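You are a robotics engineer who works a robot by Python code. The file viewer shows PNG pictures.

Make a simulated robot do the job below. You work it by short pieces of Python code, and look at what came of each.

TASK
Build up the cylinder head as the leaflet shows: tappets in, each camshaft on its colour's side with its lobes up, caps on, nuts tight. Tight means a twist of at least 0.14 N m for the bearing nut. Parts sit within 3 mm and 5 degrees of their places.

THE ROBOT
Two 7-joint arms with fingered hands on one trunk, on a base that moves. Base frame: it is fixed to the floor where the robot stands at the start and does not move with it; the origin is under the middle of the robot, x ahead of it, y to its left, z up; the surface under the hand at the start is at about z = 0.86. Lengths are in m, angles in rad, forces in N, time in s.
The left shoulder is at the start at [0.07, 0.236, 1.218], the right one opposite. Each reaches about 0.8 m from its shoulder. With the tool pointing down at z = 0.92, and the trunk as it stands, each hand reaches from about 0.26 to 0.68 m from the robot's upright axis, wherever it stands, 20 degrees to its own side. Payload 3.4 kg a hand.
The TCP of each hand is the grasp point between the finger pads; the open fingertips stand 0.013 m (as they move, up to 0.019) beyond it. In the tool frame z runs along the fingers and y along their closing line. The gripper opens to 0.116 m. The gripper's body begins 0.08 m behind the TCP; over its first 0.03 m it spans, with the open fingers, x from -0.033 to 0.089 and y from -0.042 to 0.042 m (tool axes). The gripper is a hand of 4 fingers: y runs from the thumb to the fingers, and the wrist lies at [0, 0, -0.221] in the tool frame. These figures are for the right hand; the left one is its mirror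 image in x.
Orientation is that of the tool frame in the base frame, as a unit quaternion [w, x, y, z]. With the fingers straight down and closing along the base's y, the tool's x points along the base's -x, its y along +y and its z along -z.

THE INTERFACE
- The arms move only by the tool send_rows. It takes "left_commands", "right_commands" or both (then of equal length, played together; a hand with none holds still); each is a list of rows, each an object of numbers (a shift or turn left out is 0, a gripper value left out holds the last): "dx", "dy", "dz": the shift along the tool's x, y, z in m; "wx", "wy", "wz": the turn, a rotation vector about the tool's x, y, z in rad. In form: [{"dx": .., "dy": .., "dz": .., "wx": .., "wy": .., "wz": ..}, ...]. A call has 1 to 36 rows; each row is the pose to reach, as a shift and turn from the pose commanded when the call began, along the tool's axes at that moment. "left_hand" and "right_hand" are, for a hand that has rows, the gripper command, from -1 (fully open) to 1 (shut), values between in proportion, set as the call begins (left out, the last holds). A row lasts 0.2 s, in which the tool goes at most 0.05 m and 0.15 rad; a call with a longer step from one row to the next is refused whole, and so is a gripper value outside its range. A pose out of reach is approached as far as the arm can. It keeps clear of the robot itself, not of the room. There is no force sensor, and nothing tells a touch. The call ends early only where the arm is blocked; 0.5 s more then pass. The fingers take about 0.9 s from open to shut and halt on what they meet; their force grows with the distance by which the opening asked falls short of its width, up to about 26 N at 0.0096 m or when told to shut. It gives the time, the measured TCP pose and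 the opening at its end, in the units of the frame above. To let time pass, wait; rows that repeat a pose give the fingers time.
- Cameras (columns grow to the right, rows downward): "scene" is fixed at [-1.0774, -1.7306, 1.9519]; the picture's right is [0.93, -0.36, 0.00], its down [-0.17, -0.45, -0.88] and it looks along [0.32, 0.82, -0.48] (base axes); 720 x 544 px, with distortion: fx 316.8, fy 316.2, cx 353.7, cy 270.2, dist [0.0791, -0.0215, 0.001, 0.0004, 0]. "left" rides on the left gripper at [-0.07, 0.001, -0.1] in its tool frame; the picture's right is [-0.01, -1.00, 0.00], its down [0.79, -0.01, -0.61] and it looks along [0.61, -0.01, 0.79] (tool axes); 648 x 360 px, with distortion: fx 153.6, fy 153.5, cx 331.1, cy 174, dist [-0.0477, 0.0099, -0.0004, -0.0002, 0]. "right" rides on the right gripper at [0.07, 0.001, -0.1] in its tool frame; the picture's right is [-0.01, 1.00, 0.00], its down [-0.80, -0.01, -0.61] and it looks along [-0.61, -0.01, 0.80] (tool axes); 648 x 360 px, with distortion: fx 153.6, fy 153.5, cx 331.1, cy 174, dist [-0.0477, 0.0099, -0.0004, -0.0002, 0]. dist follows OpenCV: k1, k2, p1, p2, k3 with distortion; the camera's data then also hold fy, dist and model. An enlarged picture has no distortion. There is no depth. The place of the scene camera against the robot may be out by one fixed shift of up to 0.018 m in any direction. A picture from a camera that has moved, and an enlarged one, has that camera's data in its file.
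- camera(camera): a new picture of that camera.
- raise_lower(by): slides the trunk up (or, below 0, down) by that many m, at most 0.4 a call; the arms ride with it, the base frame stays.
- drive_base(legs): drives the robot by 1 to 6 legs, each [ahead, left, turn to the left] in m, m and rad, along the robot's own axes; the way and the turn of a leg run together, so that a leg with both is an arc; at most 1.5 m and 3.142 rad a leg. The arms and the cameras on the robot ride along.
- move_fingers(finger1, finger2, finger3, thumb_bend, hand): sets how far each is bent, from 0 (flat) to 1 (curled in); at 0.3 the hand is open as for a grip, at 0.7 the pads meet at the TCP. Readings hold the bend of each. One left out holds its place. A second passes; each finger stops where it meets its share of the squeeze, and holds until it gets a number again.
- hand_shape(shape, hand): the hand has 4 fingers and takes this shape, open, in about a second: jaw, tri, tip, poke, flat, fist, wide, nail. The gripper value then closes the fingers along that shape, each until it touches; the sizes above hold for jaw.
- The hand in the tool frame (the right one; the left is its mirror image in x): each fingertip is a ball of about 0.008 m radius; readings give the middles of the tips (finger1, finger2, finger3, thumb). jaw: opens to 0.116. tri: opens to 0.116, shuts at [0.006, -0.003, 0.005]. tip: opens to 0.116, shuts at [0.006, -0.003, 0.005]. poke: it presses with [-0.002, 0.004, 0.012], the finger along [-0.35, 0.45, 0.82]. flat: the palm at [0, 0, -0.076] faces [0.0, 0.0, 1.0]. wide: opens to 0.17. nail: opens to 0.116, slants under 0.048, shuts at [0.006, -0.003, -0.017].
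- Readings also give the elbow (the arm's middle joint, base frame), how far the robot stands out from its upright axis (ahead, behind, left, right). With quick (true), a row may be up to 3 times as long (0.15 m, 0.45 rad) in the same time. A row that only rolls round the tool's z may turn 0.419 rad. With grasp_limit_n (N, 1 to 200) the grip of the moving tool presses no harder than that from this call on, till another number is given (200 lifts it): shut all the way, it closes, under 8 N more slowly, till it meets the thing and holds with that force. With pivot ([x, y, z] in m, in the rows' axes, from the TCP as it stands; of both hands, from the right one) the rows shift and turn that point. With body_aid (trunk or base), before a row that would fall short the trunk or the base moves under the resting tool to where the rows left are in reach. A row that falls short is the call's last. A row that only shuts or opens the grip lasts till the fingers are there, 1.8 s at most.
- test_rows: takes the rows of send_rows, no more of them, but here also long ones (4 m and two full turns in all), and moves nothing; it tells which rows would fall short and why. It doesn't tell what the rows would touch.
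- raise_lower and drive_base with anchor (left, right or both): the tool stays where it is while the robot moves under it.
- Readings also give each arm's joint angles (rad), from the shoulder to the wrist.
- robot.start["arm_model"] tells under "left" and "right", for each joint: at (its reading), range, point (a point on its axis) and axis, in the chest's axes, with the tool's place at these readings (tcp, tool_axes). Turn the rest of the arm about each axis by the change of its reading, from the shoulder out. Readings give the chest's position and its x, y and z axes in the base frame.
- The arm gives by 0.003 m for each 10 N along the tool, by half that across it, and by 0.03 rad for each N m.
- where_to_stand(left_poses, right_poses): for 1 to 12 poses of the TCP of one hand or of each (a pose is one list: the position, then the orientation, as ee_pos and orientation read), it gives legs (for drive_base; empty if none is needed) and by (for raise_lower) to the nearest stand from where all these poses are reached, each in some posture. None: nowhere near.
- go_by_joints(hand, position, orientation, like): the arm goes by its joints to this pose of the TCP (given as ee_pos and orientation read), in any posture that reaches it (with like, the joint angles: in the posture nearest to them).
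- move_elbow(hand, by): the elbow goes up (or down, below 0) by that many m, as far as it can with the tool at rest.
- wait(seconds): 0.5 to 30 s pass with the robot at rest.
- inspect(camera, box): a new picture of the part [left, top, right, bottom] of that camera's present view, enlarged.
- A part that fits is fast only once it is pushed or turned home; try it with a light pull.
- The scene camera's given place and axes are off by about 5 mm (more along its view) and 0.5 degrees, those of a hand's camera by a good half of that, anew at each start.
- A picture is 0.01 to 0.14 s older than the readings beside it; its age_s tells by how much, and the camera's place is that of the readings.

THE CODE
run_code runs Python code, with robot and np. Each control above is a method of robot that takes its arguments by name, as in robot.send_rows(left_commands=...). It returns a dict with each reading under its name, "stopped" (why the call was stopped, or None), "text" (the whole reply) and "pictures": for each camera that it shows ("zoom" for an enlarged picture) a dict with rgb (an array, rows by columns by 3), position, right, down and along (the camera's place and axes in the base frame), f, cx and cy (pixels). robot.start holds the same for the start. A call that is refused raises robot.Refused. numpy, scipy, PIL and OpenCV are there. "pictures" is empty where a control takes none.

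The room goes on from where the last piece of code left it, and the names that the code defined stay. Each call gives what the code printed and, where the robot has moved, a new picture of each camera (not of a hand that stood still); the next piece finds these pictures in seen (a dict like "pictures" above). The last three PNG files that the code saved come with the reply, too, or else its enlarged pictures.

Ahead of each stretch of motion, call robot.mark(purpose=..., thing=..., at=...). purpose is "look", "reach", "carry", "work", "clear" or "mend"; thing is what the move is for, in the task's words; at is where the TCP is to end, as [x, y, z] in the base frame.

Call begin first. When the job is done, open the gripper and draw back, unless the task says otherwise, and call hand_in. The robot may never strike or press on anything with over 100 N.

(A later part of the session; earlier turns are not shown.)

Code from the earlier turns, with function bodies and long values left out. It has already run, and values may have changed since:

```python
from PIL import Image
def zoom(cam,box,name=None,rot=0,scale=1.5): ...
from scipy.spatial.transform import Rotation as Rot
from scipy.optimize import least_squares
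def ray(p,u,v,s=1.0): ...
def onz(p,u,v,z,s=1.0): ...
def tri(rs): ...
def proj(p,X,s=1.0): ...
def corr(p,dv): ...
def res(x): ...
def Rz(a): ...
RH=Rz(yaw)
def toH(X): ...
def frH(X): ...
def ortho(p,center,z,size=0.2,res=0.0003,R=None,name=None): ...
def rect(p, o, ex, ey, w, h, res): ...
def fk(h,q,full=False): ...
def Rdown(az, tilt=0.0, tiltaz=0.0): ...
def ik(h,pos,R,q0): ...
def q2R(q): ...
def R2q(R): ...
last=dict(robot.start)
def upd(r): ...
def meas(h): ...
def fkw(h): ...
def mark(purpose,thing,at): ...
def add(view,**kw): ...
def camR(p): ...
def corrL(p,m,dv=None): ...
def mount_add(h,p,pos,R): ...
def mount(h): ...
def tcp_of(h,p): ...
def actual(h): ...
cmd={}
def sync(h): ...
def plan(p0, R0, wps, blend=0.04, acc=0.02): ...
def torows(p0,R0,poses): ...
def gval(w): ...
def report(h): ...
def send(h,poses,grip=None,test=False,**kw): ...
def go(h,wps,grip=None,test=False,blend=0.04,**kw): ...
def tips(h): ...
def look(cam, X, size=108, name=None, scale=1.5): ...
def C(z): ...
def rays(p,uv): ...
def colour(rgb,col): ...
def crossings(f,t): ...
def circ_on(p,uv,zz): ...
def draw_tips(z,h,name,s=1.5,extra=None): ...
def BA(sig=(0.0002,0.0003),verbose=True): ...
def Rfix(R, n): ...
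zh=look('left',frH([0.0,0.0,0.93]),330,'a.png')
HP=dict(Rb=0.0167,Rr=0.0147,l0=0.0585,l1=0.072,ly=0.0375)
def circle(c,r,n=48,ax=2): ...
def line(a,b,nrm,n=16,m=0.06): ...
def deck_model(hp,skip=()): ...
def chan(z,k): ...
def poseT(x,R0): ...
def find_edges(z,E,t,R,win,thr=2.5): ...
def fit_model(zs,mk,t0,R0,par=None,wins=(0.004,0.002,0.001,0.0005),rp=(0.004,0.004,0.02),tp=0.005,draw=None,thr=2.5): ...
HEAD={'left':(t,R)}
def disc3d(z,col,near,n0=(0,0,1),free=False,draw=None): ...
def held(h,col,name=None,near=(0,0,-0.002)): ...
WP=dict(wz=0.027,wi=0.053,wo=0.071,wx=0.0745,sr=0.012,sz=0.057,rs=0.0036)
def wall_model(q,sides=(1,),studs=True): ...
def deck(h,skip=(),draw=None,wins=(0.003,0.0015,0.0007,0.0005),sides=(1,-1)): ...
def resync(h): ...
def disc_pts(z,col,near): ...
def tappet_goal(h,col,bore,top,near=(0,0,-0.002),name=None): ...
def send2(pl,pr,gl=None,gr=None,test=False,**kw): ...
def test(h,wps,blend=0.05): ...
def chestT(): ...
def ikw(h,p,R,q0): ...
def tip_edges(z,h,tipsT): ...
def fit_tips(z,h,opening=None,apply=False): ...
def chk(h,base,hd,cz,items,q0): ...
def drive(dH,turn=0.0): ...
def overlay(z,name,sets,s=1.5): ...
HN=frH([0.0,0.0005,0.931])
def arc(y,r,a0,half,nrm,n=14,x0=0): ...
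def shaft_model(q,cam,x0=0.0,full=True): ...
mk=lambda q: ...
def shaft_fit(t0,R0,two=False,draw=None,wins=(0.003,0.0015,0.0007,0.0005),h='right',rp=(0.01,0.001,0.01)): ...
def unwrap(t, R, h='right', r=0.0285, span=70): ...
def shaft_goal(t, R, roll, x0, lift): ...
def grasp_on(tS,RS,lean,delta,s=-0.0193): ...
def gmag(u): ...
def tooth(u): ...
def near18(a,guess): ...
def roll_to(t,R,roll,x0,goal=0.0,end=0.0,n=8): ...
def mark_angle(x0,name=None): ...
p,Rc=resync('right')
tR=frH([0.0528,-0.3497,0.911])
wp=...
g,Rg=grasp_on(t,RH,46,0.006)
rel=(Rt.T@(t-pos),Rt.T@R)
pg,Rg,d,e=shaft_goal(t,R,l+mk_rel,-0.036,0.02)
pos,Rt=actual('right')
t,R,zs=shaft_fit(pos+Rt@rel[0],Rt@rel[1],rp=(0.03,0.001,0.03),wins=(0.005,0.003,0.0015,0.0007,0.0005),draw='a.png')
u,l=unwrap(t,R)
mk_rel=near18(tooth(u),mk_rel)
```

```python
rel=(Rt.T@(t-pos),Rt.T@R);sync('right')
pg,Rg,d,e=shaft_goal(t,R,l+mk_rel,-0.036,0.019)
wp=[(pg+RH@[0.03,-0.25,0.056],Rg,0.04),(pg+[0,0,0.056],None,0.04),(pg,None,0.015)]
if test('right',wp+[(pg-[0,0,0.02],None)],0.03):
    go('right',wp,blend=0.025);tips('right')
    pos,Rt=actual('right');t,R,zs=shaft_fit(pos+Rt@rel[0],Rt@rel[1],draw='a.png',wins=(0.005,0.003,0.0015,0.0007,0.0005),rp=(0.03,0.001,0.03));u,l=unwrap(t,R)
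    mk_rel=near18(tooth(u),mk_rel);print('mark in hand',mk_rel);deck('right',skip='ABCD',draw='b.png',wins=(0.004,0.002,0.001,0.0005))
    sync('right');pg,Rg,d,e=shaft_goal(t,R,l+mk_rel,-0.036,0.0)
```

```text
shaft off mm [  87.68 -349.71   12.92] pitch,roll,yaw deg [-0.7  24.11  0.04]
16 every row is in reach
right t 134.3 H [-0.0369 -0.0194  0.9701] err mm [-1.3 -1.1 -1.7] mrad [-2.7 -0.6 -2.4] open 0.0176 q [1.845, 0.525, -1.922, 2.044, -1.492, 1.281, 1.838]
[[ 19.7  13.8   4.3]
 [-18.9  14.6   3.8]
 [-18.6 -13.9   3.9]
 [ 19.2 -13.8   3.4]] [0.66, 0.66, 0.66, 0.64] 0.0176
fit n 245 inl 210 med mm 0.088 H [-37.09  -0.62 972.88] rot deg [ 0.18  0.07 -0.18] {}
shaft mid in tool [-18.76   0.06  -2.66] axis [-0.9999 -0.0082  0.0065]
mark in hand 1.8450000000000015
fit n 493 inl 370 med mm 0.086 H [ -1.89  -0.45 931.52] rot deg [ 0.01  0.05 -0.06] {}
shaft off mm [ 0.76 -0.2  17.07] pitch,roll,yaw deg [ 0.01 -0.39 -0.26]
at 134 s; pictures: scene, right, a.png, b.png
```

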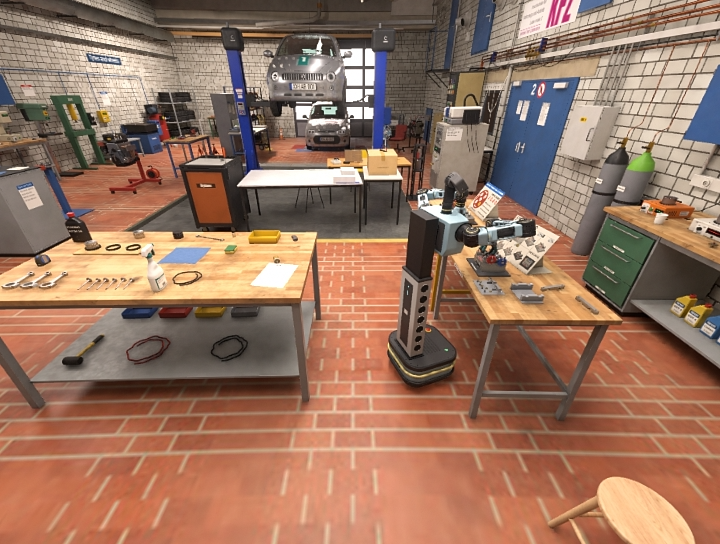

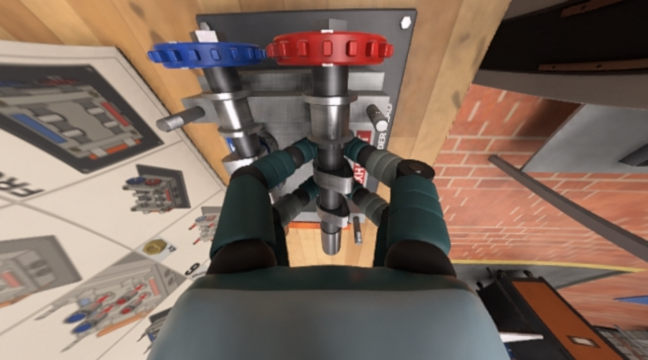

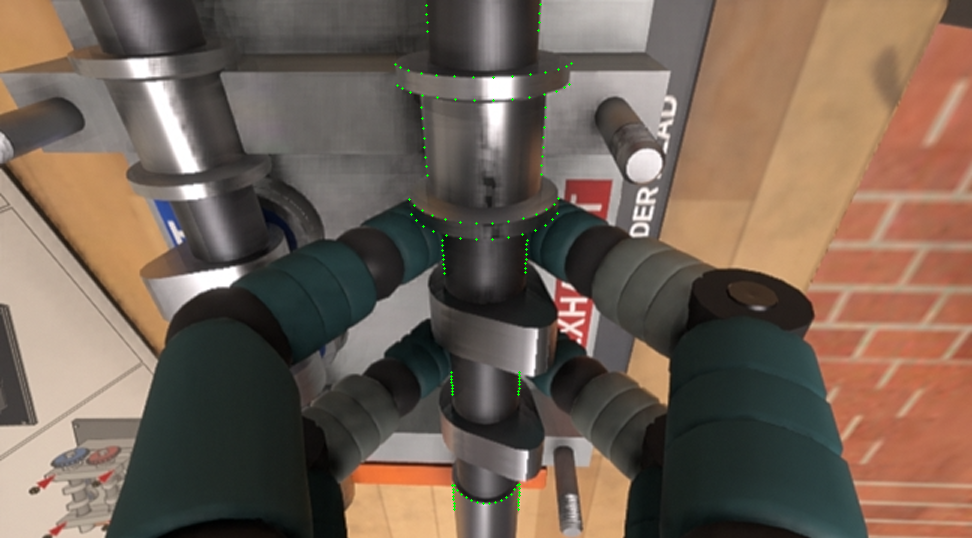

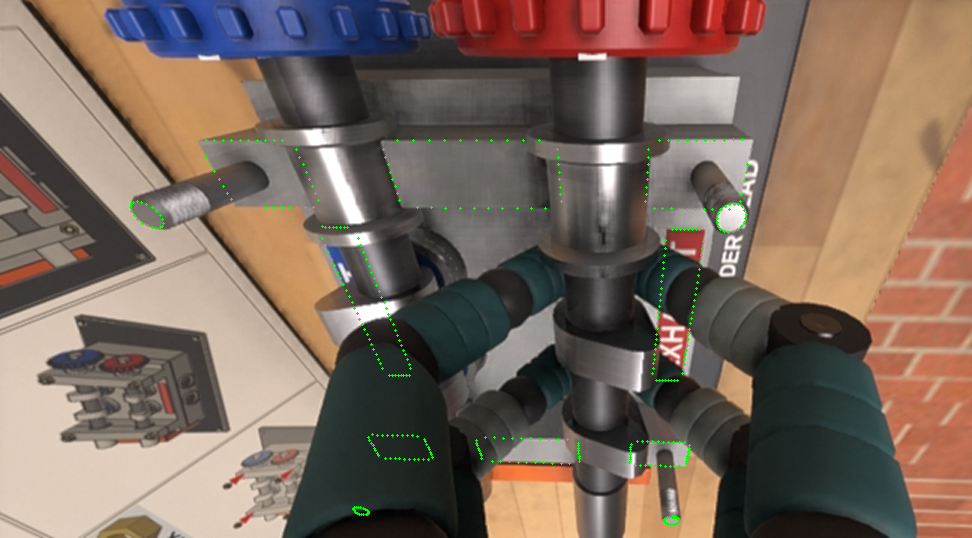

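```python
rel=(Rt.T@(t-pos),Rt.T@R)
go('right',[(pg+[0,0,0.011],Rg,0.006),(pg+[0,0,0.0002],None,0.004)],blend=0.002)
pos,Rt=actual('right');t,R,zs=shaft_fit(pos+Rt@rel[0],Rt@rel[1],rp=(0.03,0.001,0.03));u,l=unwrap(t,R)
mk_rel=near18(tooth(u),mk_rel);deck('right',skip='ABCD',wins=(0.004,0.002,0.001,0.0005));pg,Rg,d,e=shaft_goal(t,R,l+mk_rel,-0.036,0.0)
if d[2]<0.002 and abs(d[1])<0.0015:
    mark('clear','red camshaft',cmd['right'][0]);send('right',[cmd['right']],grip=gval(0.033))
    t,R,zs=shaft_fit(t,R,rp=(0.03,0.001,0.03),draw='a.png');u,l=unwrap(t,R);mk_rel=near18(tooth(u),mk_rel)
    deck('right',skip='ABCD',wins=(0.004,0.002,0.001,0.0005));_=shaft_goal(t,R,l+mk_rel,-0.036,0.0)
z1=look('scene',HN+[0,0,0.04],44,'c.png',1.2)
```

```text
right t 135.7 H [-0.0357 -0.0202  0.9534] err mm [ 1.9 -1.   0.1] mrad [-1.2  1.2  4.3] open 0.0176 q [1.812, 0.518, -1.943, 2.033, -1.524, 1.257, 1.831]
fit n 245 inl 173 med mm 0.111 H [-36.06  -1.38 956.2 ] rot deg [ 0.02  0.01 -0.09] {}
shaft mid in tool [-18.79   0.1   -2.74] axis [-0.9999 -0.0098  0.0062]
fit n 464 inl 364 med mm 0.087 H [  0.08  -0.91 931.27] rot deg [-0.1  -0.07  0.  ] {}
shaft off mm [-0.13 -0.55  0.68] pitch,roll,yaw deg [0.05 0.29 0.15]
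right t 137.1 H [-0.036  -0.0201  0.9528] err mm [ 1.6 -1.  -0.4] mrad [-1.9  0.5  4.6] open 0.0328 q [1.81, 0.517, -1.944, 2.032, -1.525, 1.257, 1.831]
fit n 272 inl 201 med mm 0.114 H [-36.04  -1.34 955.99] rot deg [-0.09 -0.04 -0.07] {}
shaft mid in tool [-18.81  -0.23  -3.07] axis [-0.9999 -0.0113  0.0071]
fit n 479 inl 364 med mm 0.08 H [  0.05  -0.91 931.33] rot deg [-0.    0.06  0.02] {}
shaft off mm [-0.11 -0.49  0.38] pitch,roll,yaw deg [-0.04  0.2   0.06]
at 137 s; pictures: scene, right, a.png, c.png
```

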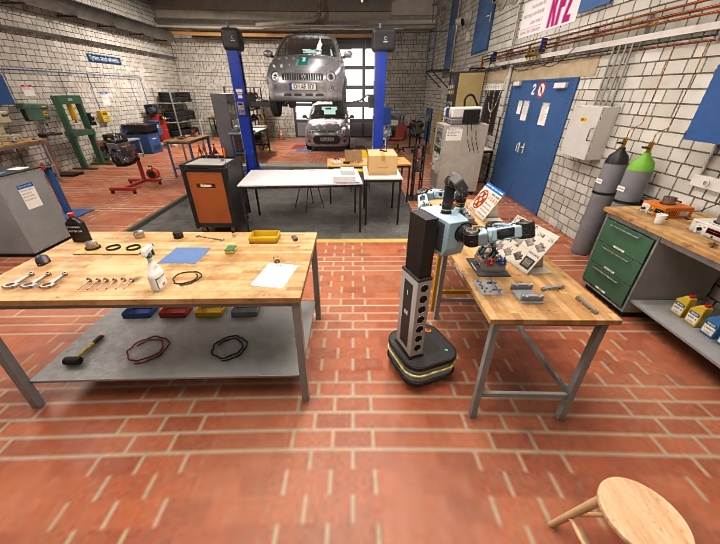

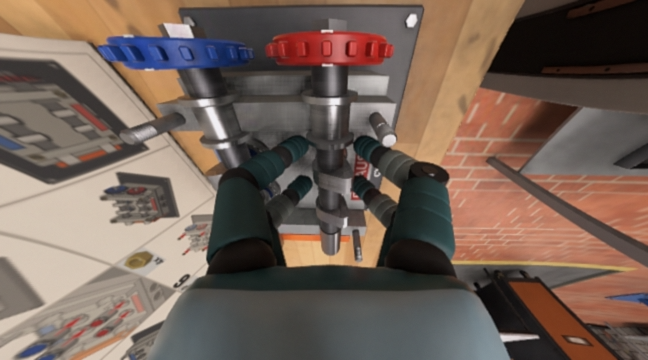

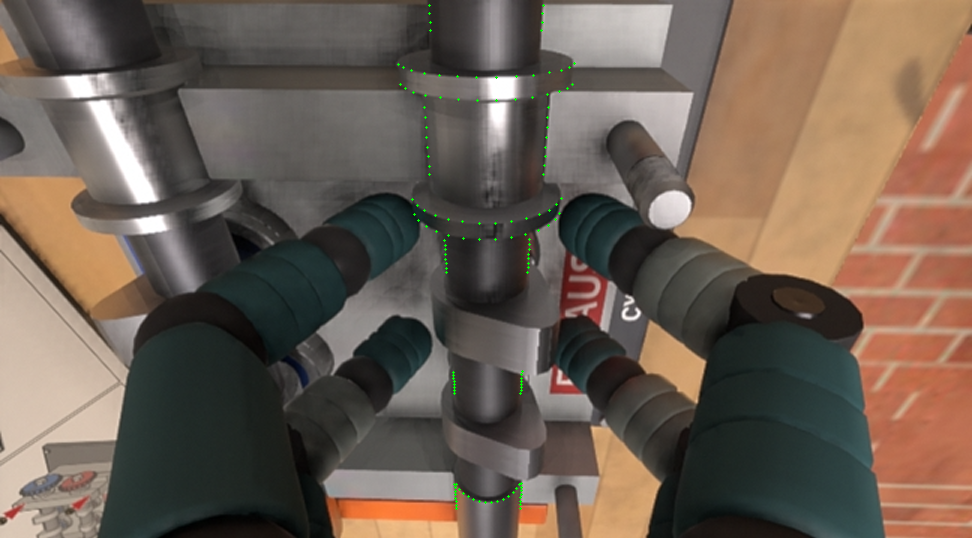

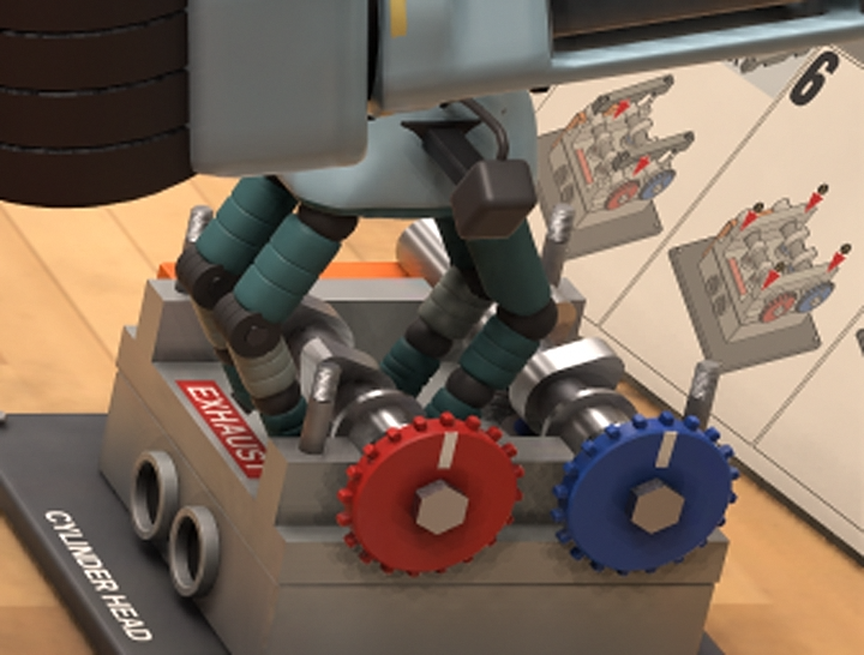

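```python
HN=frH([-0.0005,0.0,0.931])
p,Rc=resync('right')
c1=frH([0.2783,-0.278,0.884]);Rc1=Rdown(13.2);pre=c1+[0,0,0.04]
wp=[(p+[0,0,0.035],None,0.02),(p+[0,0,0.08],None,0.035),(frH([0.20,-0.25,1.0]),Rdown(0)),(pre,Rc1,0.035)]
if test('right',wp+[(c1-[0,0,0.003],None)],0.03):
    mark('reach','bearing cap',c1);go('right',wp,grip=gval(0.036),blend=0.03)
    zc=look('right',c1,330,'a.png');zc2=look('right',c1+Rc1@[0.06,0,0],130,'b.png')
    print(mark_angle(-0.036),mark_angle(0.036))
    z1=look('scene',HN+[0,0,0.04],44,'c.png',1.0)
```

```text
21 every row is in reach
right t 142.3 H [ 0.2754 -0.2788  0.9266] err mm [-2.9 -0.8  2.6] mrad [ 0.7  0.8 -3.3] open 0.036 q [1.559, 0.78, -1.843, 0.855, -1.388, 1.353, -1.374]
-1.5 0.9
at 142 s; pictures: scene, right, a.png, b.png, c.png
```

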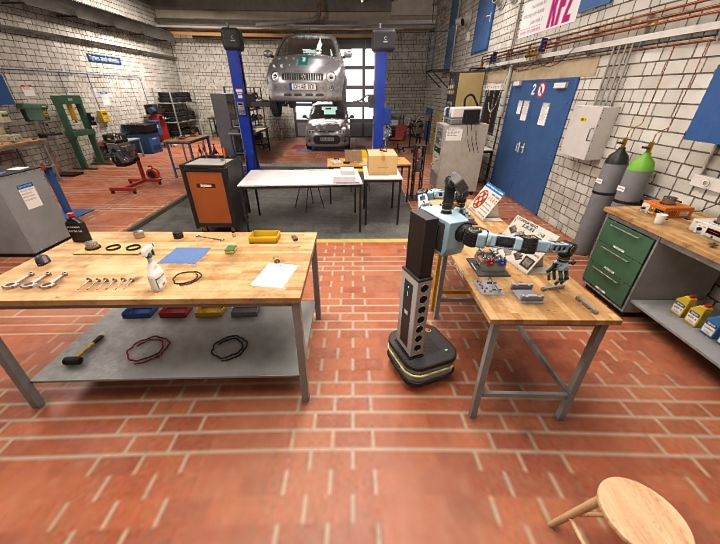

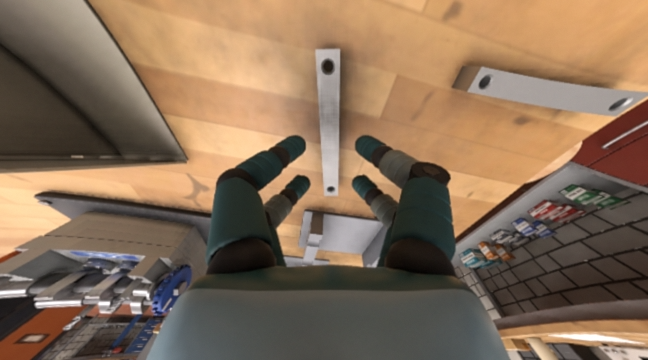

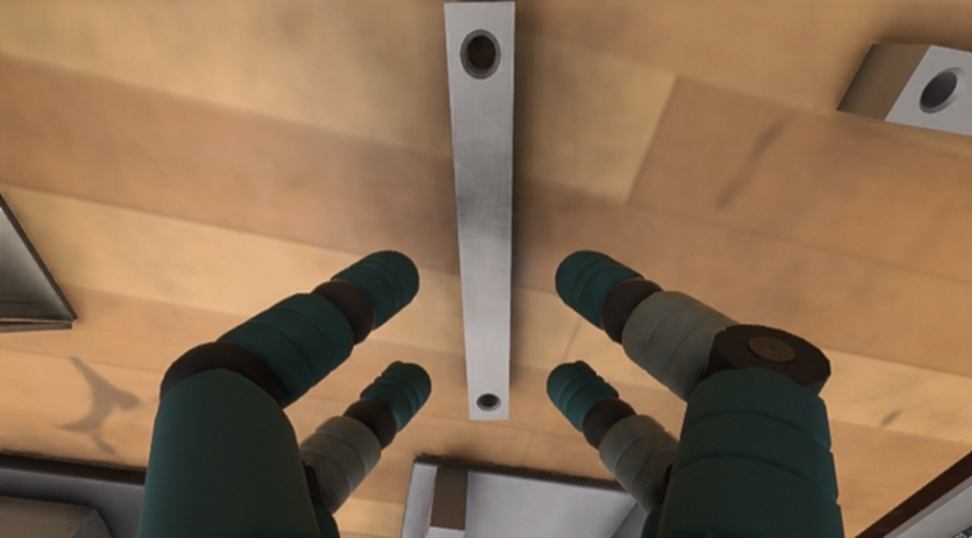

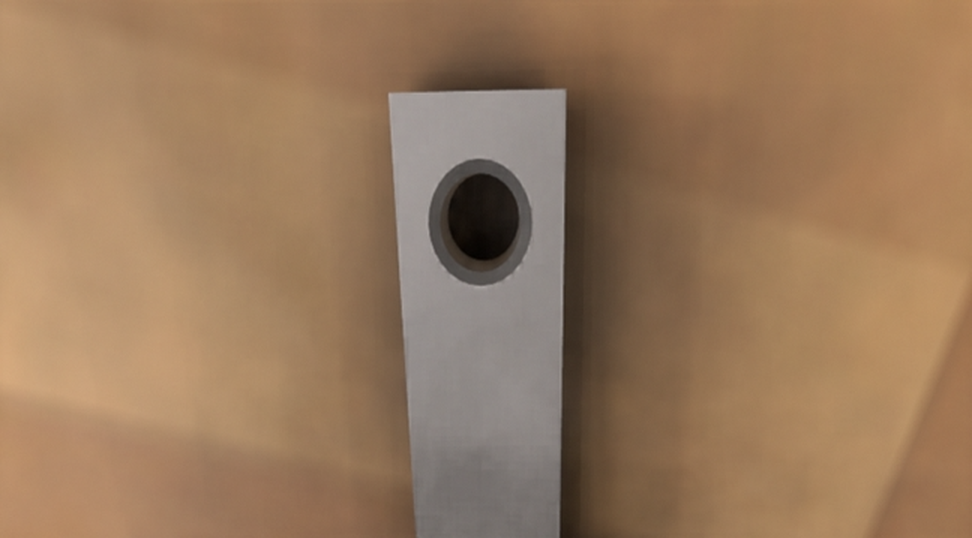

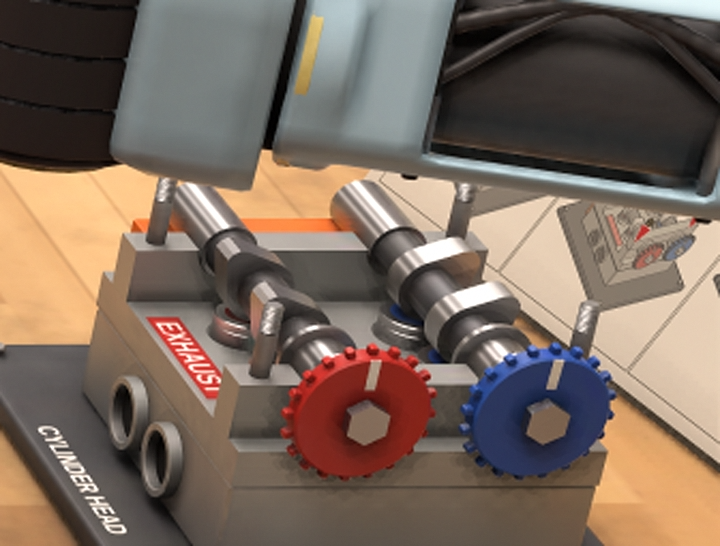

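```python
CP=dict(L=0.075,W=0.009,rr=0.0055,rb=0.0045,hb=0.021)
def cap_model(q,bottom=True):
    L,W=q['L'],q['W'];E=[]
    for s in(-1,1):
        E+=[(*line([0.025,s*W,0],[L,s*W,0],[0,s,0],20,0.03),'abs'),(*line([-L,s*W,0],[0.025,s*W,0],[0,s,0],24,0.03),'abs'),(*line([s*L,-W,0],[s*L,W,0],[s,0,0],12,0.1),'abs'),(*circle([s*0.064,0,0],q['rr'],32),'lum')]
    if bottom: E.append((*circle([0.064,0,-q['hb']],q['rb'],24),'abs'))
    return E
def cap_fit(t0,R0,draw=None,wins=(0.003,0.0015,0.0007,0.0004),rp=(0.003,0.02,0.03),par=None,bottom=False,h='right'):
    zs=[look(h,t0+R0@[0.01,0,0],330),look(h,t0+R0@[0.055,0,0],140),look(h,t0+R0@[-0.05,0,0],108)]
    t,R,q=fit_model(zs,lambda q:cap_model({**CP,**q},bottom),t0,R0,par,wins=wins,rp=(0.02,0.02,0.03),draw=draw)
    pos,Rt=tcp_of(h,zs[0]);print('cap in tool',np.round(Rt.T@(t-pos)*1000,2),'rot',np.round(np.degrees(Rot.from_matrix(Rt.T@R@np.diag([1,-1,-1])).as_rotvec()),2));CP.update(q);return t,R,zs
Rk=RH@Rz(np.radians(13.2))
t,R,zs=cap_fit(c1,Rk,wins=(0.005,0.003,0.0015,0.0007))
t,R,zs=cap_fit(t,R,par={k:CP[k] for k in('L','W','rr')},wins=(0.001,0.0005,0.0004),draw='a.png')
az=np.degrees(np.arctan2(*(RH.T@R[:,0])[1::-1]));print(az)
sync('right');Rg=Rdown(az);g=t-[0,0,0.0078]-Rg@[0,0,0.0045]
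if np.linalg.norm(t-c1)<0.006:
    go('right',[(g+[0,0,0.02],Rg,0.015),(g,None,0.008)],blend=0.005)
    t,R,zs=cap_fit(t,RH@Rz(np.radians(az)),draw='a.png');pos,Rt=actual('right');o=Rt.T@(t-pos);rel=(o,Rt.T@R)
    print(rect(C(zs[1]),t,R[:,0],R[:,1],0.01,0.01,0.001).shape)
    z=look('scene',t,30,'b.png',1.0)
```

```text
fit n 336 inl 306 med mm 0.049 H [ 279.18 -277.36  885.18] rot deg [-0.2  -0.23  0.11] {}
cap in tool [ 4.06 -0.5  41.37] rot [-0.29  0.21 -0.3 ]
fit n 336 inl 307 med mm 0.06 H [ 279.21 -277.34  885.26] rot deg [-0.24 -0.06  0.01] {'L': np.float64(74.95), 'W': np.float64(9.01), 'rr': np.float64(5.49)}
cap in tool [ 4.09 -0.51 41.29] rot [-0.53  0.21 -0.31]
13.327750596759135
right t 144.0 H [ 0.2793 -0.279   0.8815] err mm [ 0.1 -1.7 -0.5] mrad [ 0.7  0.1 -4.1] open 0.036 q [1.454, 0.707, -1.831, 0.726, -1.372, 1.279, -1.428]
fit n 264 inl 253 med mm 0.046 H [ 279.71 -278.63  884.65] rot deg [-0.22 -0.28  0.03] {}
cap in tool [ 0.49 -0.28 -3.14] rot [-0.31  0.22 -0.26]
(10, 10, 3)
at 144 s; pictures: scene, right, a.png, b.png
```

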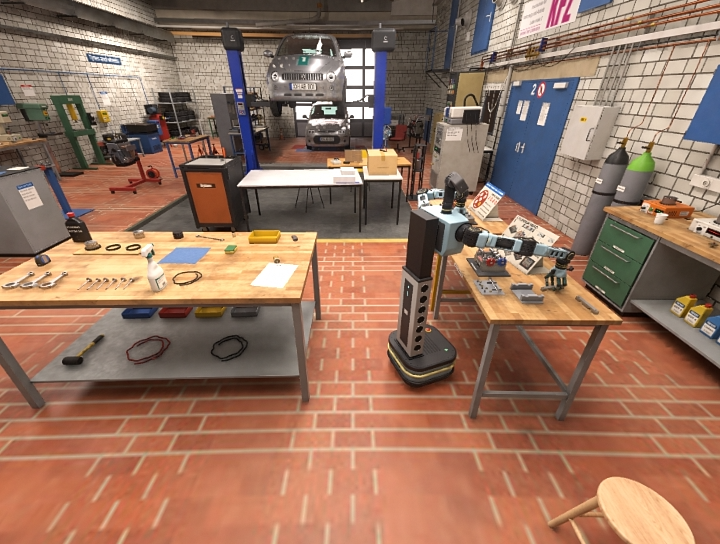

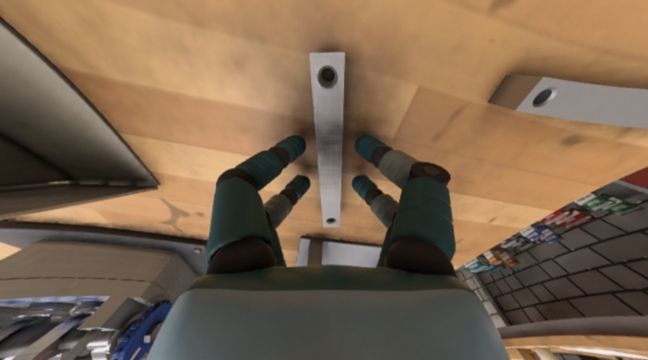

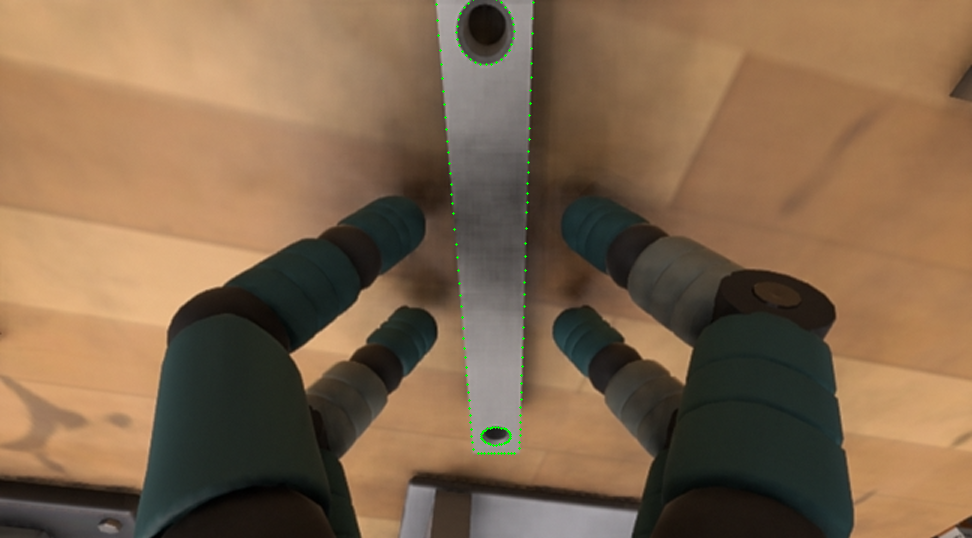

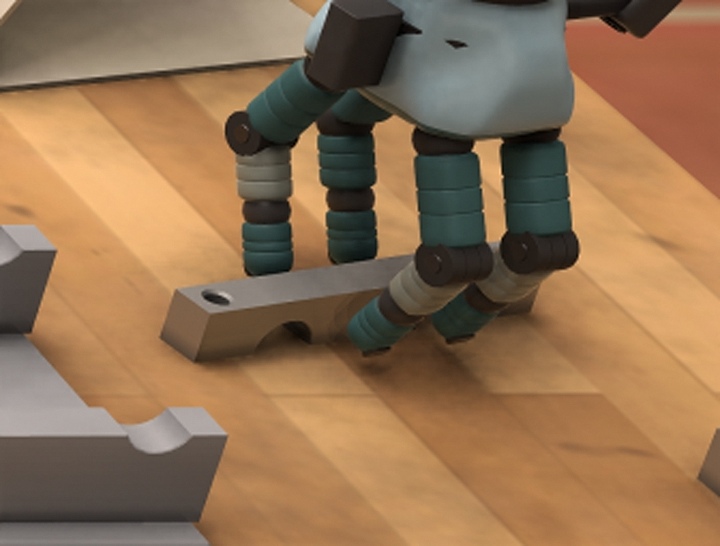

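```python
t_,R_,q=fit_model(zs,lambda q:cap_model({**CP,**q},True),t,R,{'hb':0.021},wins=(0.0008,0.0005,0.0003),rp=(0.001,0.001,0.03));CP.update(q)
send('right',[cmd['right']],grip=gval(0.011));tips('right')
pos,Rt=actual('right');t,R,zs=cap_fit(pos+Rt@rel[0],Rt@rel[1],bottom=True);rel=(Rt.T@(t-pos),Rt.T@R)
CH=0.022
def cap_goal(t,R,y0,lift):
    # hand pose that holds the cap over the studs at y0, its underside `lift` above the wall
    th,Rh=HEAD['right'];pos,Rt=actual('right')
    for s in(1,-1): print('hole',s,'underside off mm',np.round((Rh.T@(t+R@[s*0.064,0,-CH]-th)-[s*0.064,y0,WP['wz']])*1000,2))
    e=np.degrees(Rot.from_matrix(Rh.T@R).as_rotvec());print('roll,pitch,yaw',np.round(e,2))
    dR=Rh@R.T;return th+Rh@[0,y0,WP['wz']+CH+lift]+dR@(pos-t),dR@Rt,Rh.T@(t+R@[0,0,-CH]-th)-[0,y0,WP['wz']],e
HEAD['right']=(HN.copy(),RH.copy());pos,Rt=sync('right');pg,Rg,d,e=cap_goal(t,R,0.062,0.042)
wp=[(pos+[0,0,0.03],None,0.015),(frH([0.14,-0.24,1.035]),Rg,0.04),(pg+RH@[0.01,-0.06,0.02],None,0.04),(pg,None,0.02)]
if test('right',wp+[(pg-[0,0,0.042],None)],0.03):
    mark('carry','bearing cap',pg-[0,0,0.042]);go('right',wp,blend=0.04);tips('right')
    pos,Rt=actual('right');t,R,zs=cap_fit(pos+Rt@rel[0],Rt@rel[1],bottom=True,draw='a.png')
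    zz=look('right',HN+RH@[0.02,0.03,0.03],420,'b.png')
```

```text
fit n 297 inl 280 med mm 0.046 H [ 279.7  -278.63  884.63] rot deg [0.02 0.02 0.  ] {'hb': np.float64(21.67)}
right t 145.2 H [ 0.2794 -0.2792  0.8811] err mm [ 0.2 -1.8 -0.9] mrad [ 0.7  0.3 -4.3] open 0.0174 q [1.454, 0.707, -1.833, 0.726, -1.372, 1.278, -1.428]
[[ 19.   14.5   3.6]
 [-19.2  15.1   3.1]
 [-18.7 -12.7   4.2]
 [ 18.7 -13.1   1.8]] [0.66, 0.66, 0.67, 0.65] 0.0174
fit n 305 inl 290 med mm 0.053 H [ 279.99 -280.22  885.34] rot deg [ 0.83  0.04 -0.2 ] {}
cap in tool [ 0.36  1.17 -4.22] rot [ 0.5   0.37 -0.06]
hole 1 underside off mm [ 278.9  -327.43  -91.51]
hole -1 underside off mm [ 282.26 -356.54  -92.33]
roll,pitch,yaw [ 0.59 -0.3  13.15]
20 every row is in reach
right t 150.3 H [-0.0022  0.0635  1.0129] err mm [-1.3  0.4 -2.1] mrad [-3.9 -0.9  4.5] open 0.0159 q [1.787, 0.262, -1.77, 1.581, -1.358, 1.44, 0.077]
[[ 19.   14.5   3.6]
 [-18.9  15.4   3.8]
 [-19.3 -13.8   3.3]
 [ 18.4 -14.2   4.5]] [0.66, 0.66, 0.66, 0.65] 0.0159
fit n 301 inl 270 med mm 0.04 H [  -1.81   62.58 1016.64] rot deg [-0.35 -0.01  0.39] {}
cap in tool [ 0.4   1.01 -3.71] rot [ 0.15  0.38 -0.45]
at 150 s; pictures: scene, right, a.png, b.png
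```

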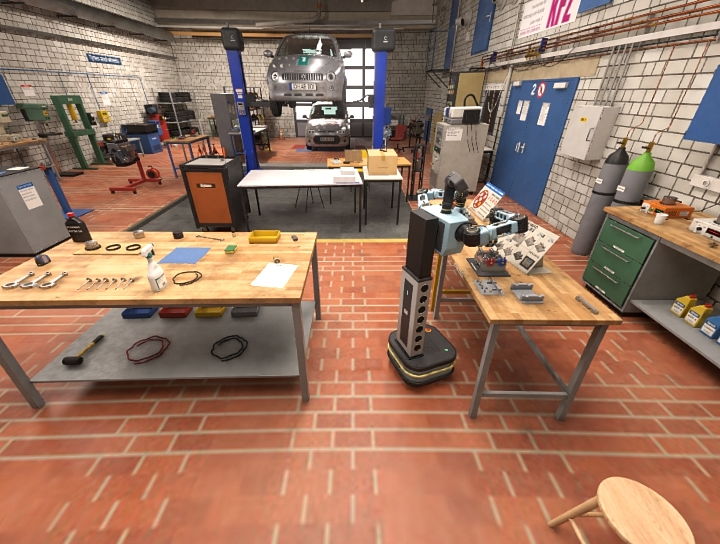

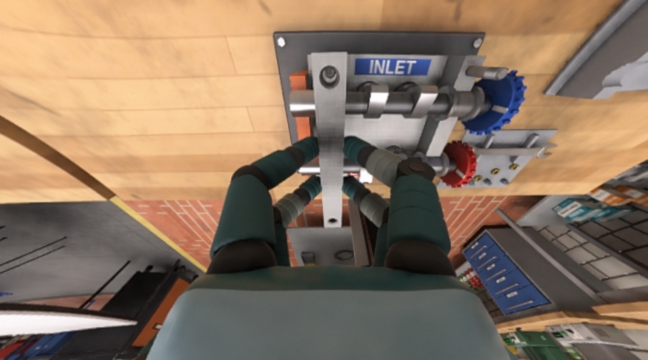

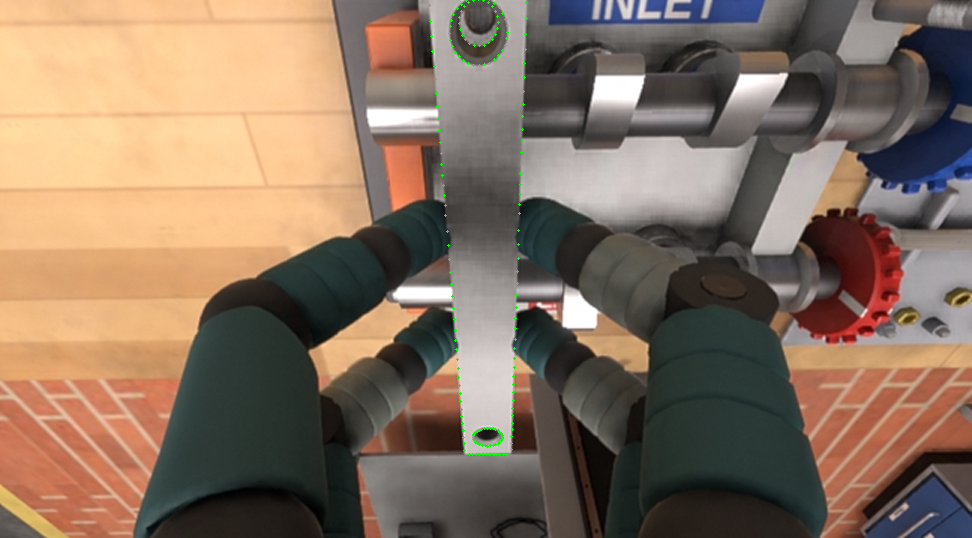

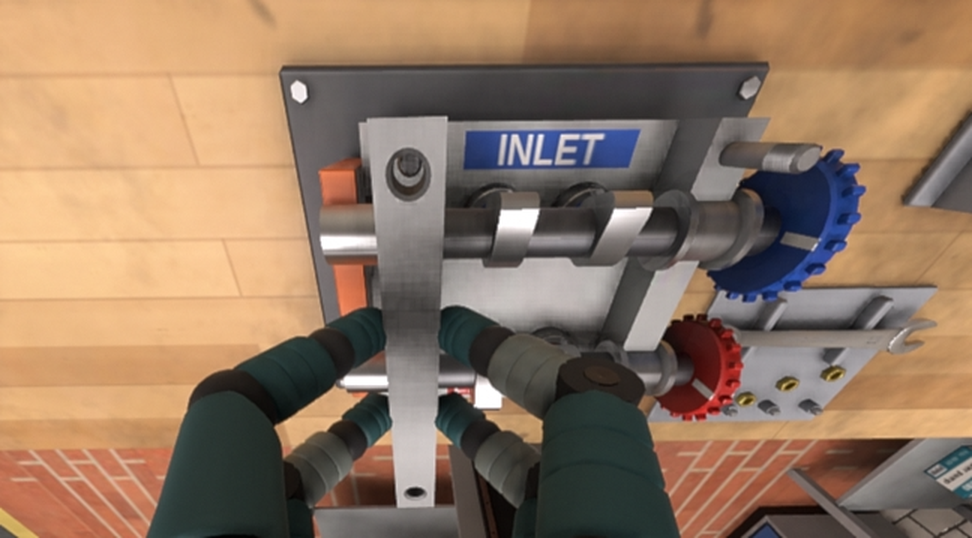

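```python
PP=dict(px1=0.098,py=0.128,pz=-0.057,dx=0.0745)
def plate_model(q):
    z=q['pz'];E=[(*line([q['px1'],-q['py'],z],[q['px1'],q['py'],z],[1,0,0],50,0.03),'abs')]
    for s in(-1,1): E.append((*line([-0.03,s*q['py'],z],[q['px1'],s*q['py'],z],[0,s,0],25,0.03),'abs'))
    E.append((*line([q['dx'],-0.05,0],[q['dx'],0.05,0],[1,0,0],20,0.03),'abs'))
    return E
def label_model(s):
    a,b,y=s*HP['l0'],s*HP['l1'],HP['ly'];col='blue' if s>0 else 'red'
    return [(*line([a,-y,0],[a,y,0],[-s,0,0],24),col),(*line([b,-y,0],[b,y,0],[s,0,0],24),col),(*line([a,y,0],[b,y,0],[0,1,0],10,0.15),col),(*line([a,-y,0],[b,-y,0],[0,-1,0],10,0.15),col)]
def head_fit2(y0,draw=None,par=None,wins=(0.004,0.002,0.001,0.0005),walls=None,extra=None):
    t,R=HEAD['right'];zs=[look('right',t+R@[0.03,0.3*y0,0.0],400),look('right',t+R@[0.064,y0,0.056],108),look('right',t+R@[0.06,0,0],170),look('right',t+R@[0.05,-y0,0.04],170)]
    sd=-1 if y0>0 else 1
    def mk(q):
        E=label_model(1)+plate_model({**PP,**q})+(wall_model(WP,(sd,),False) if walls is None else walls)
        for yy in(y0,-y0): E.append((*circle([0.064,yy,WP['sz']],WP['rs'],36),'abs'))
        return E+(extra or [])
    t,R,q=fit_model(zs,mk,t,R,par,wins=wins,rp=(0.004,0.004,0.01),draw=draw);HEAD['right']=(t,R);PP.update(q);return zs
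zs2=head_fit2(0.062,par={'px1':0.098,'py':0.128,'dx':0.0745},draw='a.png')
zs2=head_fit2(0.062,wins=(0.001,0.0005,0.0004))
th,Rh=HEAD['right']
overlay(zs2[1],'b.png',[(circle([0.064,0.062,WP['sz']],WP['rs'],36)[0]@Rh.T+th,(255,255,0)),(circle([0.064,0,-CP['hb']],0.0045,36)[0]@R.T+t,(0,255,0))])
sync('right');pg,Rg,d,e=cap_goal(t,R,0.062,0.0335)
```

```text
fit n 711 inl 408 med mm 0.152 H [ -1.29   0.78 932.37] rot deg [ 1.11  0.21 -0.06] {'px1': np.float64(99.45), 'py': np.float64(126.5), 'dx': np.float64(75.24)}
fit n 710 inl 398 med mm 0.149 H [ -1.3    0.75 932.32] rot deg [ 0.03 -0.02  0.01] {}
hole 1 underside off mm [-0.74  1.61 37.08]
hole -1 underside off mm [-0.73  0.05 36.57]
roll,pitch,yaw [-1.71 -0.24  0.7 ]
at 150 s; pictures: a.png, b.png
```

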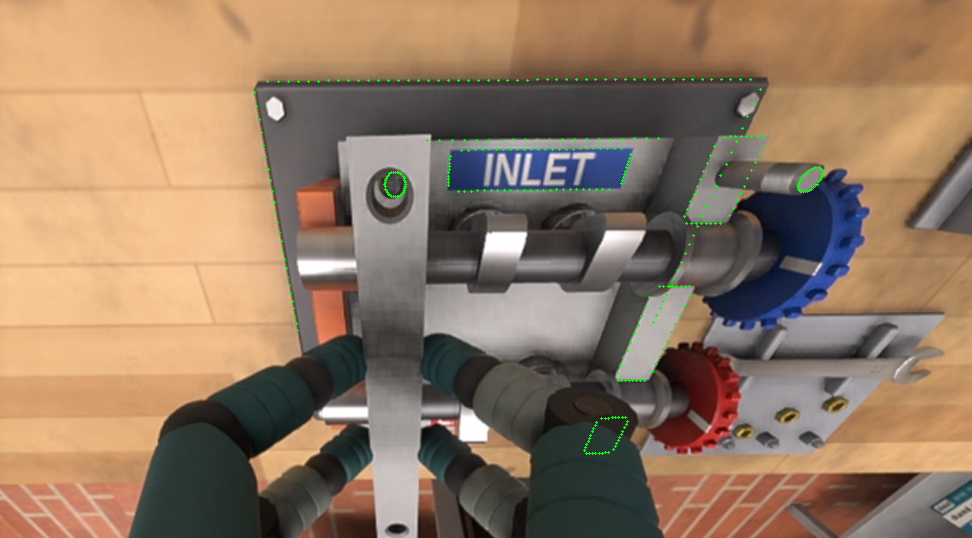

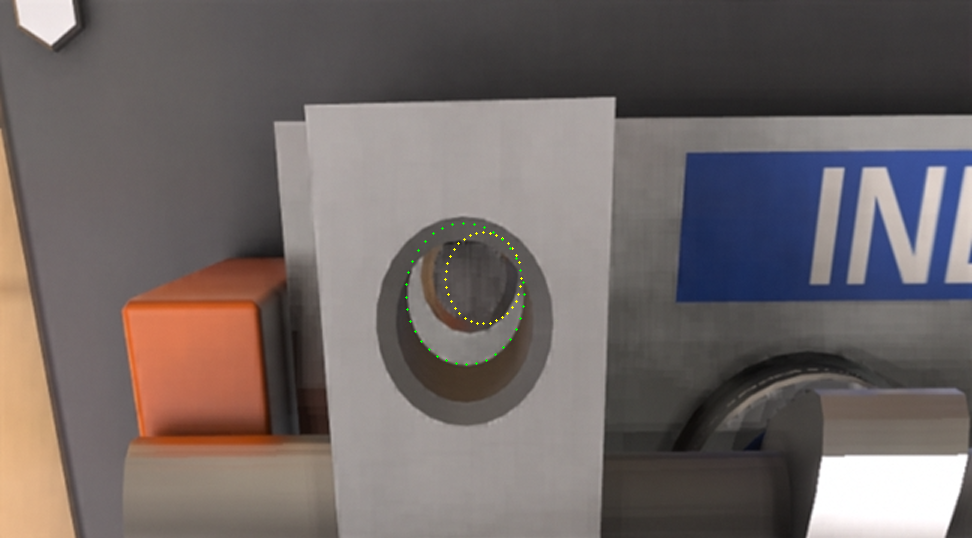

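```python
def fit_model(zs,mk,t0,R0,par=None,wins=(0.004,0.002,0.001,0.0005),rp=(0.004,0.004,0.02),tp=0.005,draw=None,thr=2.5,Rp=None,quiet=False):
    par=dict(par or {});keys=list(par);x=np.r_[t0,0,0,0,[par[k] for k in keys]];p0=x[6:].copy();Rp=R0 if Rp is None else Rp
    for win in wins:
        E=mk(dict(zip(keys,x[6:])));ed=[find_edges(z,E,*poseT(x,R0),win,thr) for z in zs];Cs=[C(z) for z in zs]
        def f(x):
            E=mk(dict(zip(keys,x[6:])));t,R=poseT(x,R0);X=np.vstack([e[0] for e in E])@R.T+t;r=[]
            for p,e in zip(Cs,ed):
                if len(e): r.append(((proj(p,X[e[:,0].astype(int)])-e[:,1:3])*e[:,3:5]).sum(1)/e[:,5]/(win/5))
            r=np.concatenate(r);f.r=r
            return np.concatenate([0.5*np.sign(r)*np.sqrt(np.log1p(r*r)),(x[:3]-t0)/tp,Rot.from_matrix(Rp.T@R).as_rotvec()/np.array(rp),(x[6:]-p0)/0.003])
        s=least_squares(f,x,x_scale=0.001);x=s.x
    f(x);r=f.r*win/5*1000;t,R=poseT(x,R0)
    if not quiet: print('fit n',len(r),'inl',int((np.abs(r)<0.2).sum()),'med',round(np.median(np.abs(r)),3),'H',np.round(toH(t)*1000,2),'rot',np.round(np.degrees(Rot.from_matrix(Rp.T@R).as_rotvec()),2),{k:round(float(v)*1000,2) for k,v in zip(keys,x[6:])})
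    if draw:
        E=mk(dict(zip(keys,x[6:])));overlay(zs[0],draw,[(np.vstack([e[0] for e in E])@R.T+t,(0,255,0))])
    return t,R,dict(zip(keys,x[6:]))
PP=dict(px1=0.0985,pya=0.1265,pyb=0.1265,pz=-0.057,dx=0.075)
def plate_model(q):
    z=q['pz'];E=[(*line([q['px1'],-0.125,z],[q['px1'],0.125,z],[1,0,0],50,0.03),'lum')]
    E.append((*line([-0.03,q['pya'],z],[0.095,q['pya'],z],[0,1,0],25,0.03),'lum'));E.append((*line([-0.03,-q['pyb'],z],[0.095,-q['pyb'],z],[0,-1,0],25,0.03),'lum'))
    E.append((*line([q['dx'],-0.05,0],[q['dx'],0.05,0],[1,0,0],20,0.03),'dark'))
    return E
def head_fit2(y0,draw=None,par=None,wins=(0.003,0.0015,0.0007,0.0004),extra=None):
    t,R=HEAD['right'];zs=[look('right',t+R@[0.03,0.3*y0,0.0],400),look('right',t+R@[0.064,y0,0.056],108),look('right',t+R@[0.06,0,0],170),look('right',t+R@[0.05,-y0,0.04],170)]
    def mk(q):
        E=label_model(1)+plate_model({**PP,**q})+(wall_model(WP,(-1,),False) if y0>0 else [])
        for yy in(y0,-y0): E.append((*circle([0.064,yy,WP['sz']],WP['rs'],36),'abs'))
        return E+(extra or [])
    t,R,q=fit_model(zs,mk,t,RH,par,wins=wins,rp=(0.002,0.002,0.004),draw=draw);HEAD['right']=(t,R);PP.update(q);return zs
HEAD['right']=(HN.copy(),RH.copy())
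zs2=head_fit2(0.062,par={k:PP[k] for k in('px1','pya','pyb','dx')},draw='a.png')
th,Rh=HEAD['right']
overlay(zs2[1],'b.png',[(circle([0.064,0.062,WP['sz']],WP['rs'],36)[0]@Rh.T+th,(255,255,0)),(circle([0.064,0,-CP['hb']],0.0045,36)[0]@R.T+t,(0,255,0))])
sync('right');pg,Rg,d,e=cap_goal(t,R,0.062,0.0335)
```

```text
fit n 716 inl 438 med 0.138 H [ -1.29   0.31 931.63] rot [ 0.02 -0.04  0.15] {'px1': 99.19, 'pya': 128.62, 'pyb': 124.71, 'dx': 75.26}
hole 1 underside off mm [-0.29  0.62 38.75]
hole -1 underside off mm [-0.28 -0.48 38.72]
roll,pitch,yaw [-0.59 -0.02  0.5 ]
at 150 s; pictures: a.png, b.png
```

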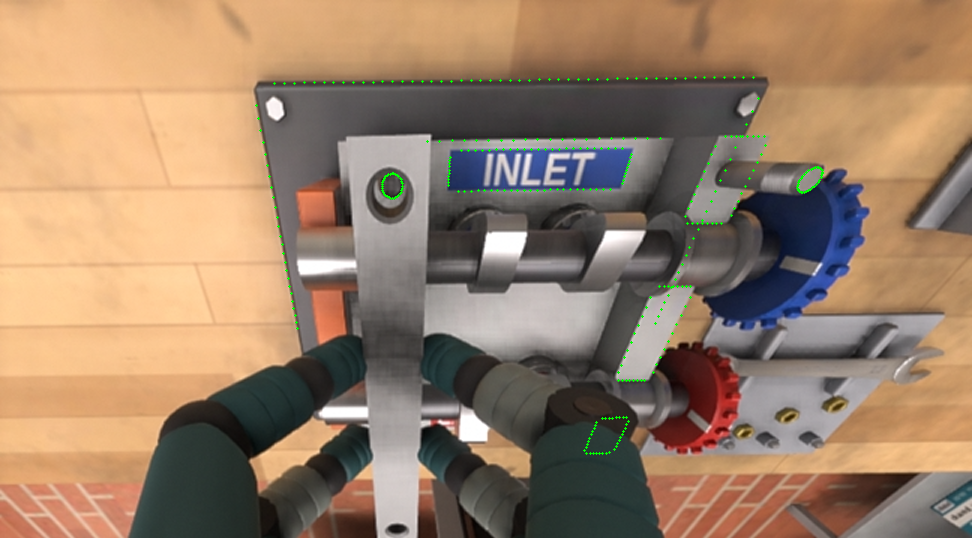

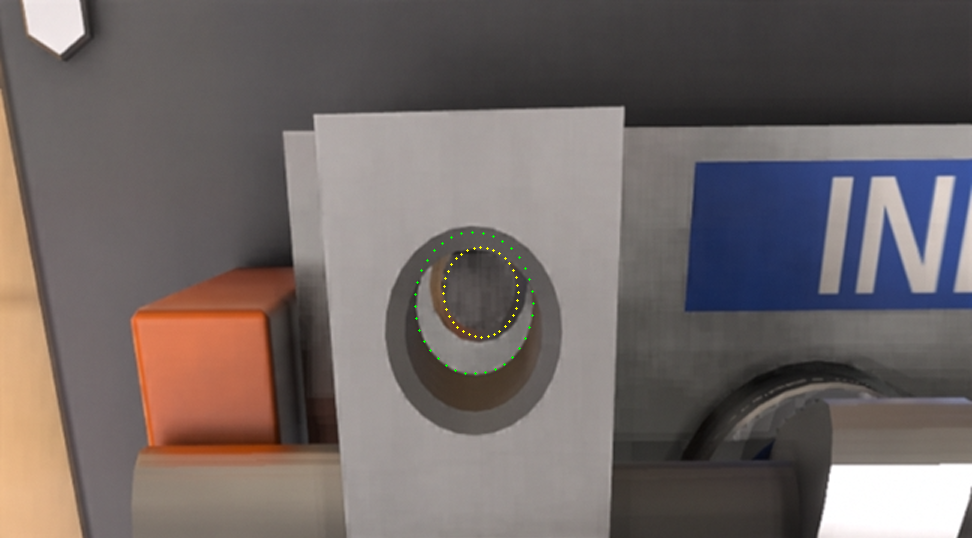

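```python
print(pg,toH(pg),Rg)
print(cmd['right'])
```

```text
[ 0.527  -0.1832  1.0077] [-0.0019  0.0633  1.0077] [[ 0.931  -0.3649 -0.0064]
 [-0.3649 -0.931   0.    ]
 [-0.0059  0.0023 -1.    ]]
(array([ 0.5269, -0.1829,  1.0129]), array([[ 0.9341, -0.3568, -0.0098],
       [-0.3569, -0.9341, -0.0098],
       [-0.0056,  0.0127, -0.9999]]))
at 150 s; pictures: none, as the robot has not moved
```

```python
pos,Rt=actual('right');rel=(Rt.T@(t-pos),Rt.T@R)
mark('carry','bearing cap',pg-[0,0,0.0335])
r=send('right',[(pg,Rg)])
def capm(y0,lift,draw='c'):
    global t,R,rel,zc,zh
    pos,Rt=actual('right')
    t,R,zc=cap_fit(pos+Rt@rel[0],Rt@rel[1],draw=draw,bottom=True)
    zh=head_fit2(y0)
    rel=(Rt.T@(t-pos),Rt.T@R)
    return cap_goal(t,R,y0,lift)
pg,Rg,d,e=capm(0.062,0.029)
print(d*1000)
```

```text
right t 150.8 H [-0.0023  0.0623  1.0088] err mm [-0.4 -0.9  1.1] mrad [-2.5  1.   0.8] open 0.0159 q [1.81, 0.265, -1.799, 1.592, -1.337, 1.408, 0.084]
fit n 299 inl 265 med 0.04 H [  -1.92   61.32 1012.56] rot [ 0.1  -0.02  0.04] {}
Traceback (most recent call last):
  File "code103", line 7, in capm
    t,R,zc=cap_fit(pos+Rt@rel[0],Rt@rel[1],draw=draw,bottom=True)
           ~~~~~~~^^^^^^^^^^^^^^^^^^^^^^^^^^^^^^^^^^^^^^^^^^^^^^^
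  File "code98", line 11, in cap_fit
    t,R,q=fit_model(zs,lambda q:cap_model({**CP,**q},bottom),t0,R0,par,wins=wins,rp=(0.02,0.02,0.03),draw=draw)
          ~~~~~~~~~^^^^^^^^^^^^^^^^^^^^^^^^^^^^^^^^^^^^^^^^^^^^^^^^^^^^^^^^^^^^^^^^^^^^^^^^^^^^^^^^^^^^^^^^^^^^
  File "code101", line 16, in fit_model
    E=mk(dict(zip(keys,x[6:])));overlay(zs[0],draw,[(np.vstack([e[0] for e in E])@R.T+t,(0,255,0))])
                                ~~~~~~~^^^^^^^^^^^^^^^^^^^^^^^^^^^^^^^^^^^^^^^^^^^^^^^^^^^^^^^^^^^^^
  File "code71", line 9, in overlay
    Image.fromarray(im).save(name)
    ~~~~~~~~~~~~~~~~~~~~~~~~^^^^^^
ValueError: unknown file extension:
at 151 s; pictures: scene, right, 1481_zoom.png, 1483_zoom.png, 1485_zoom.png
```

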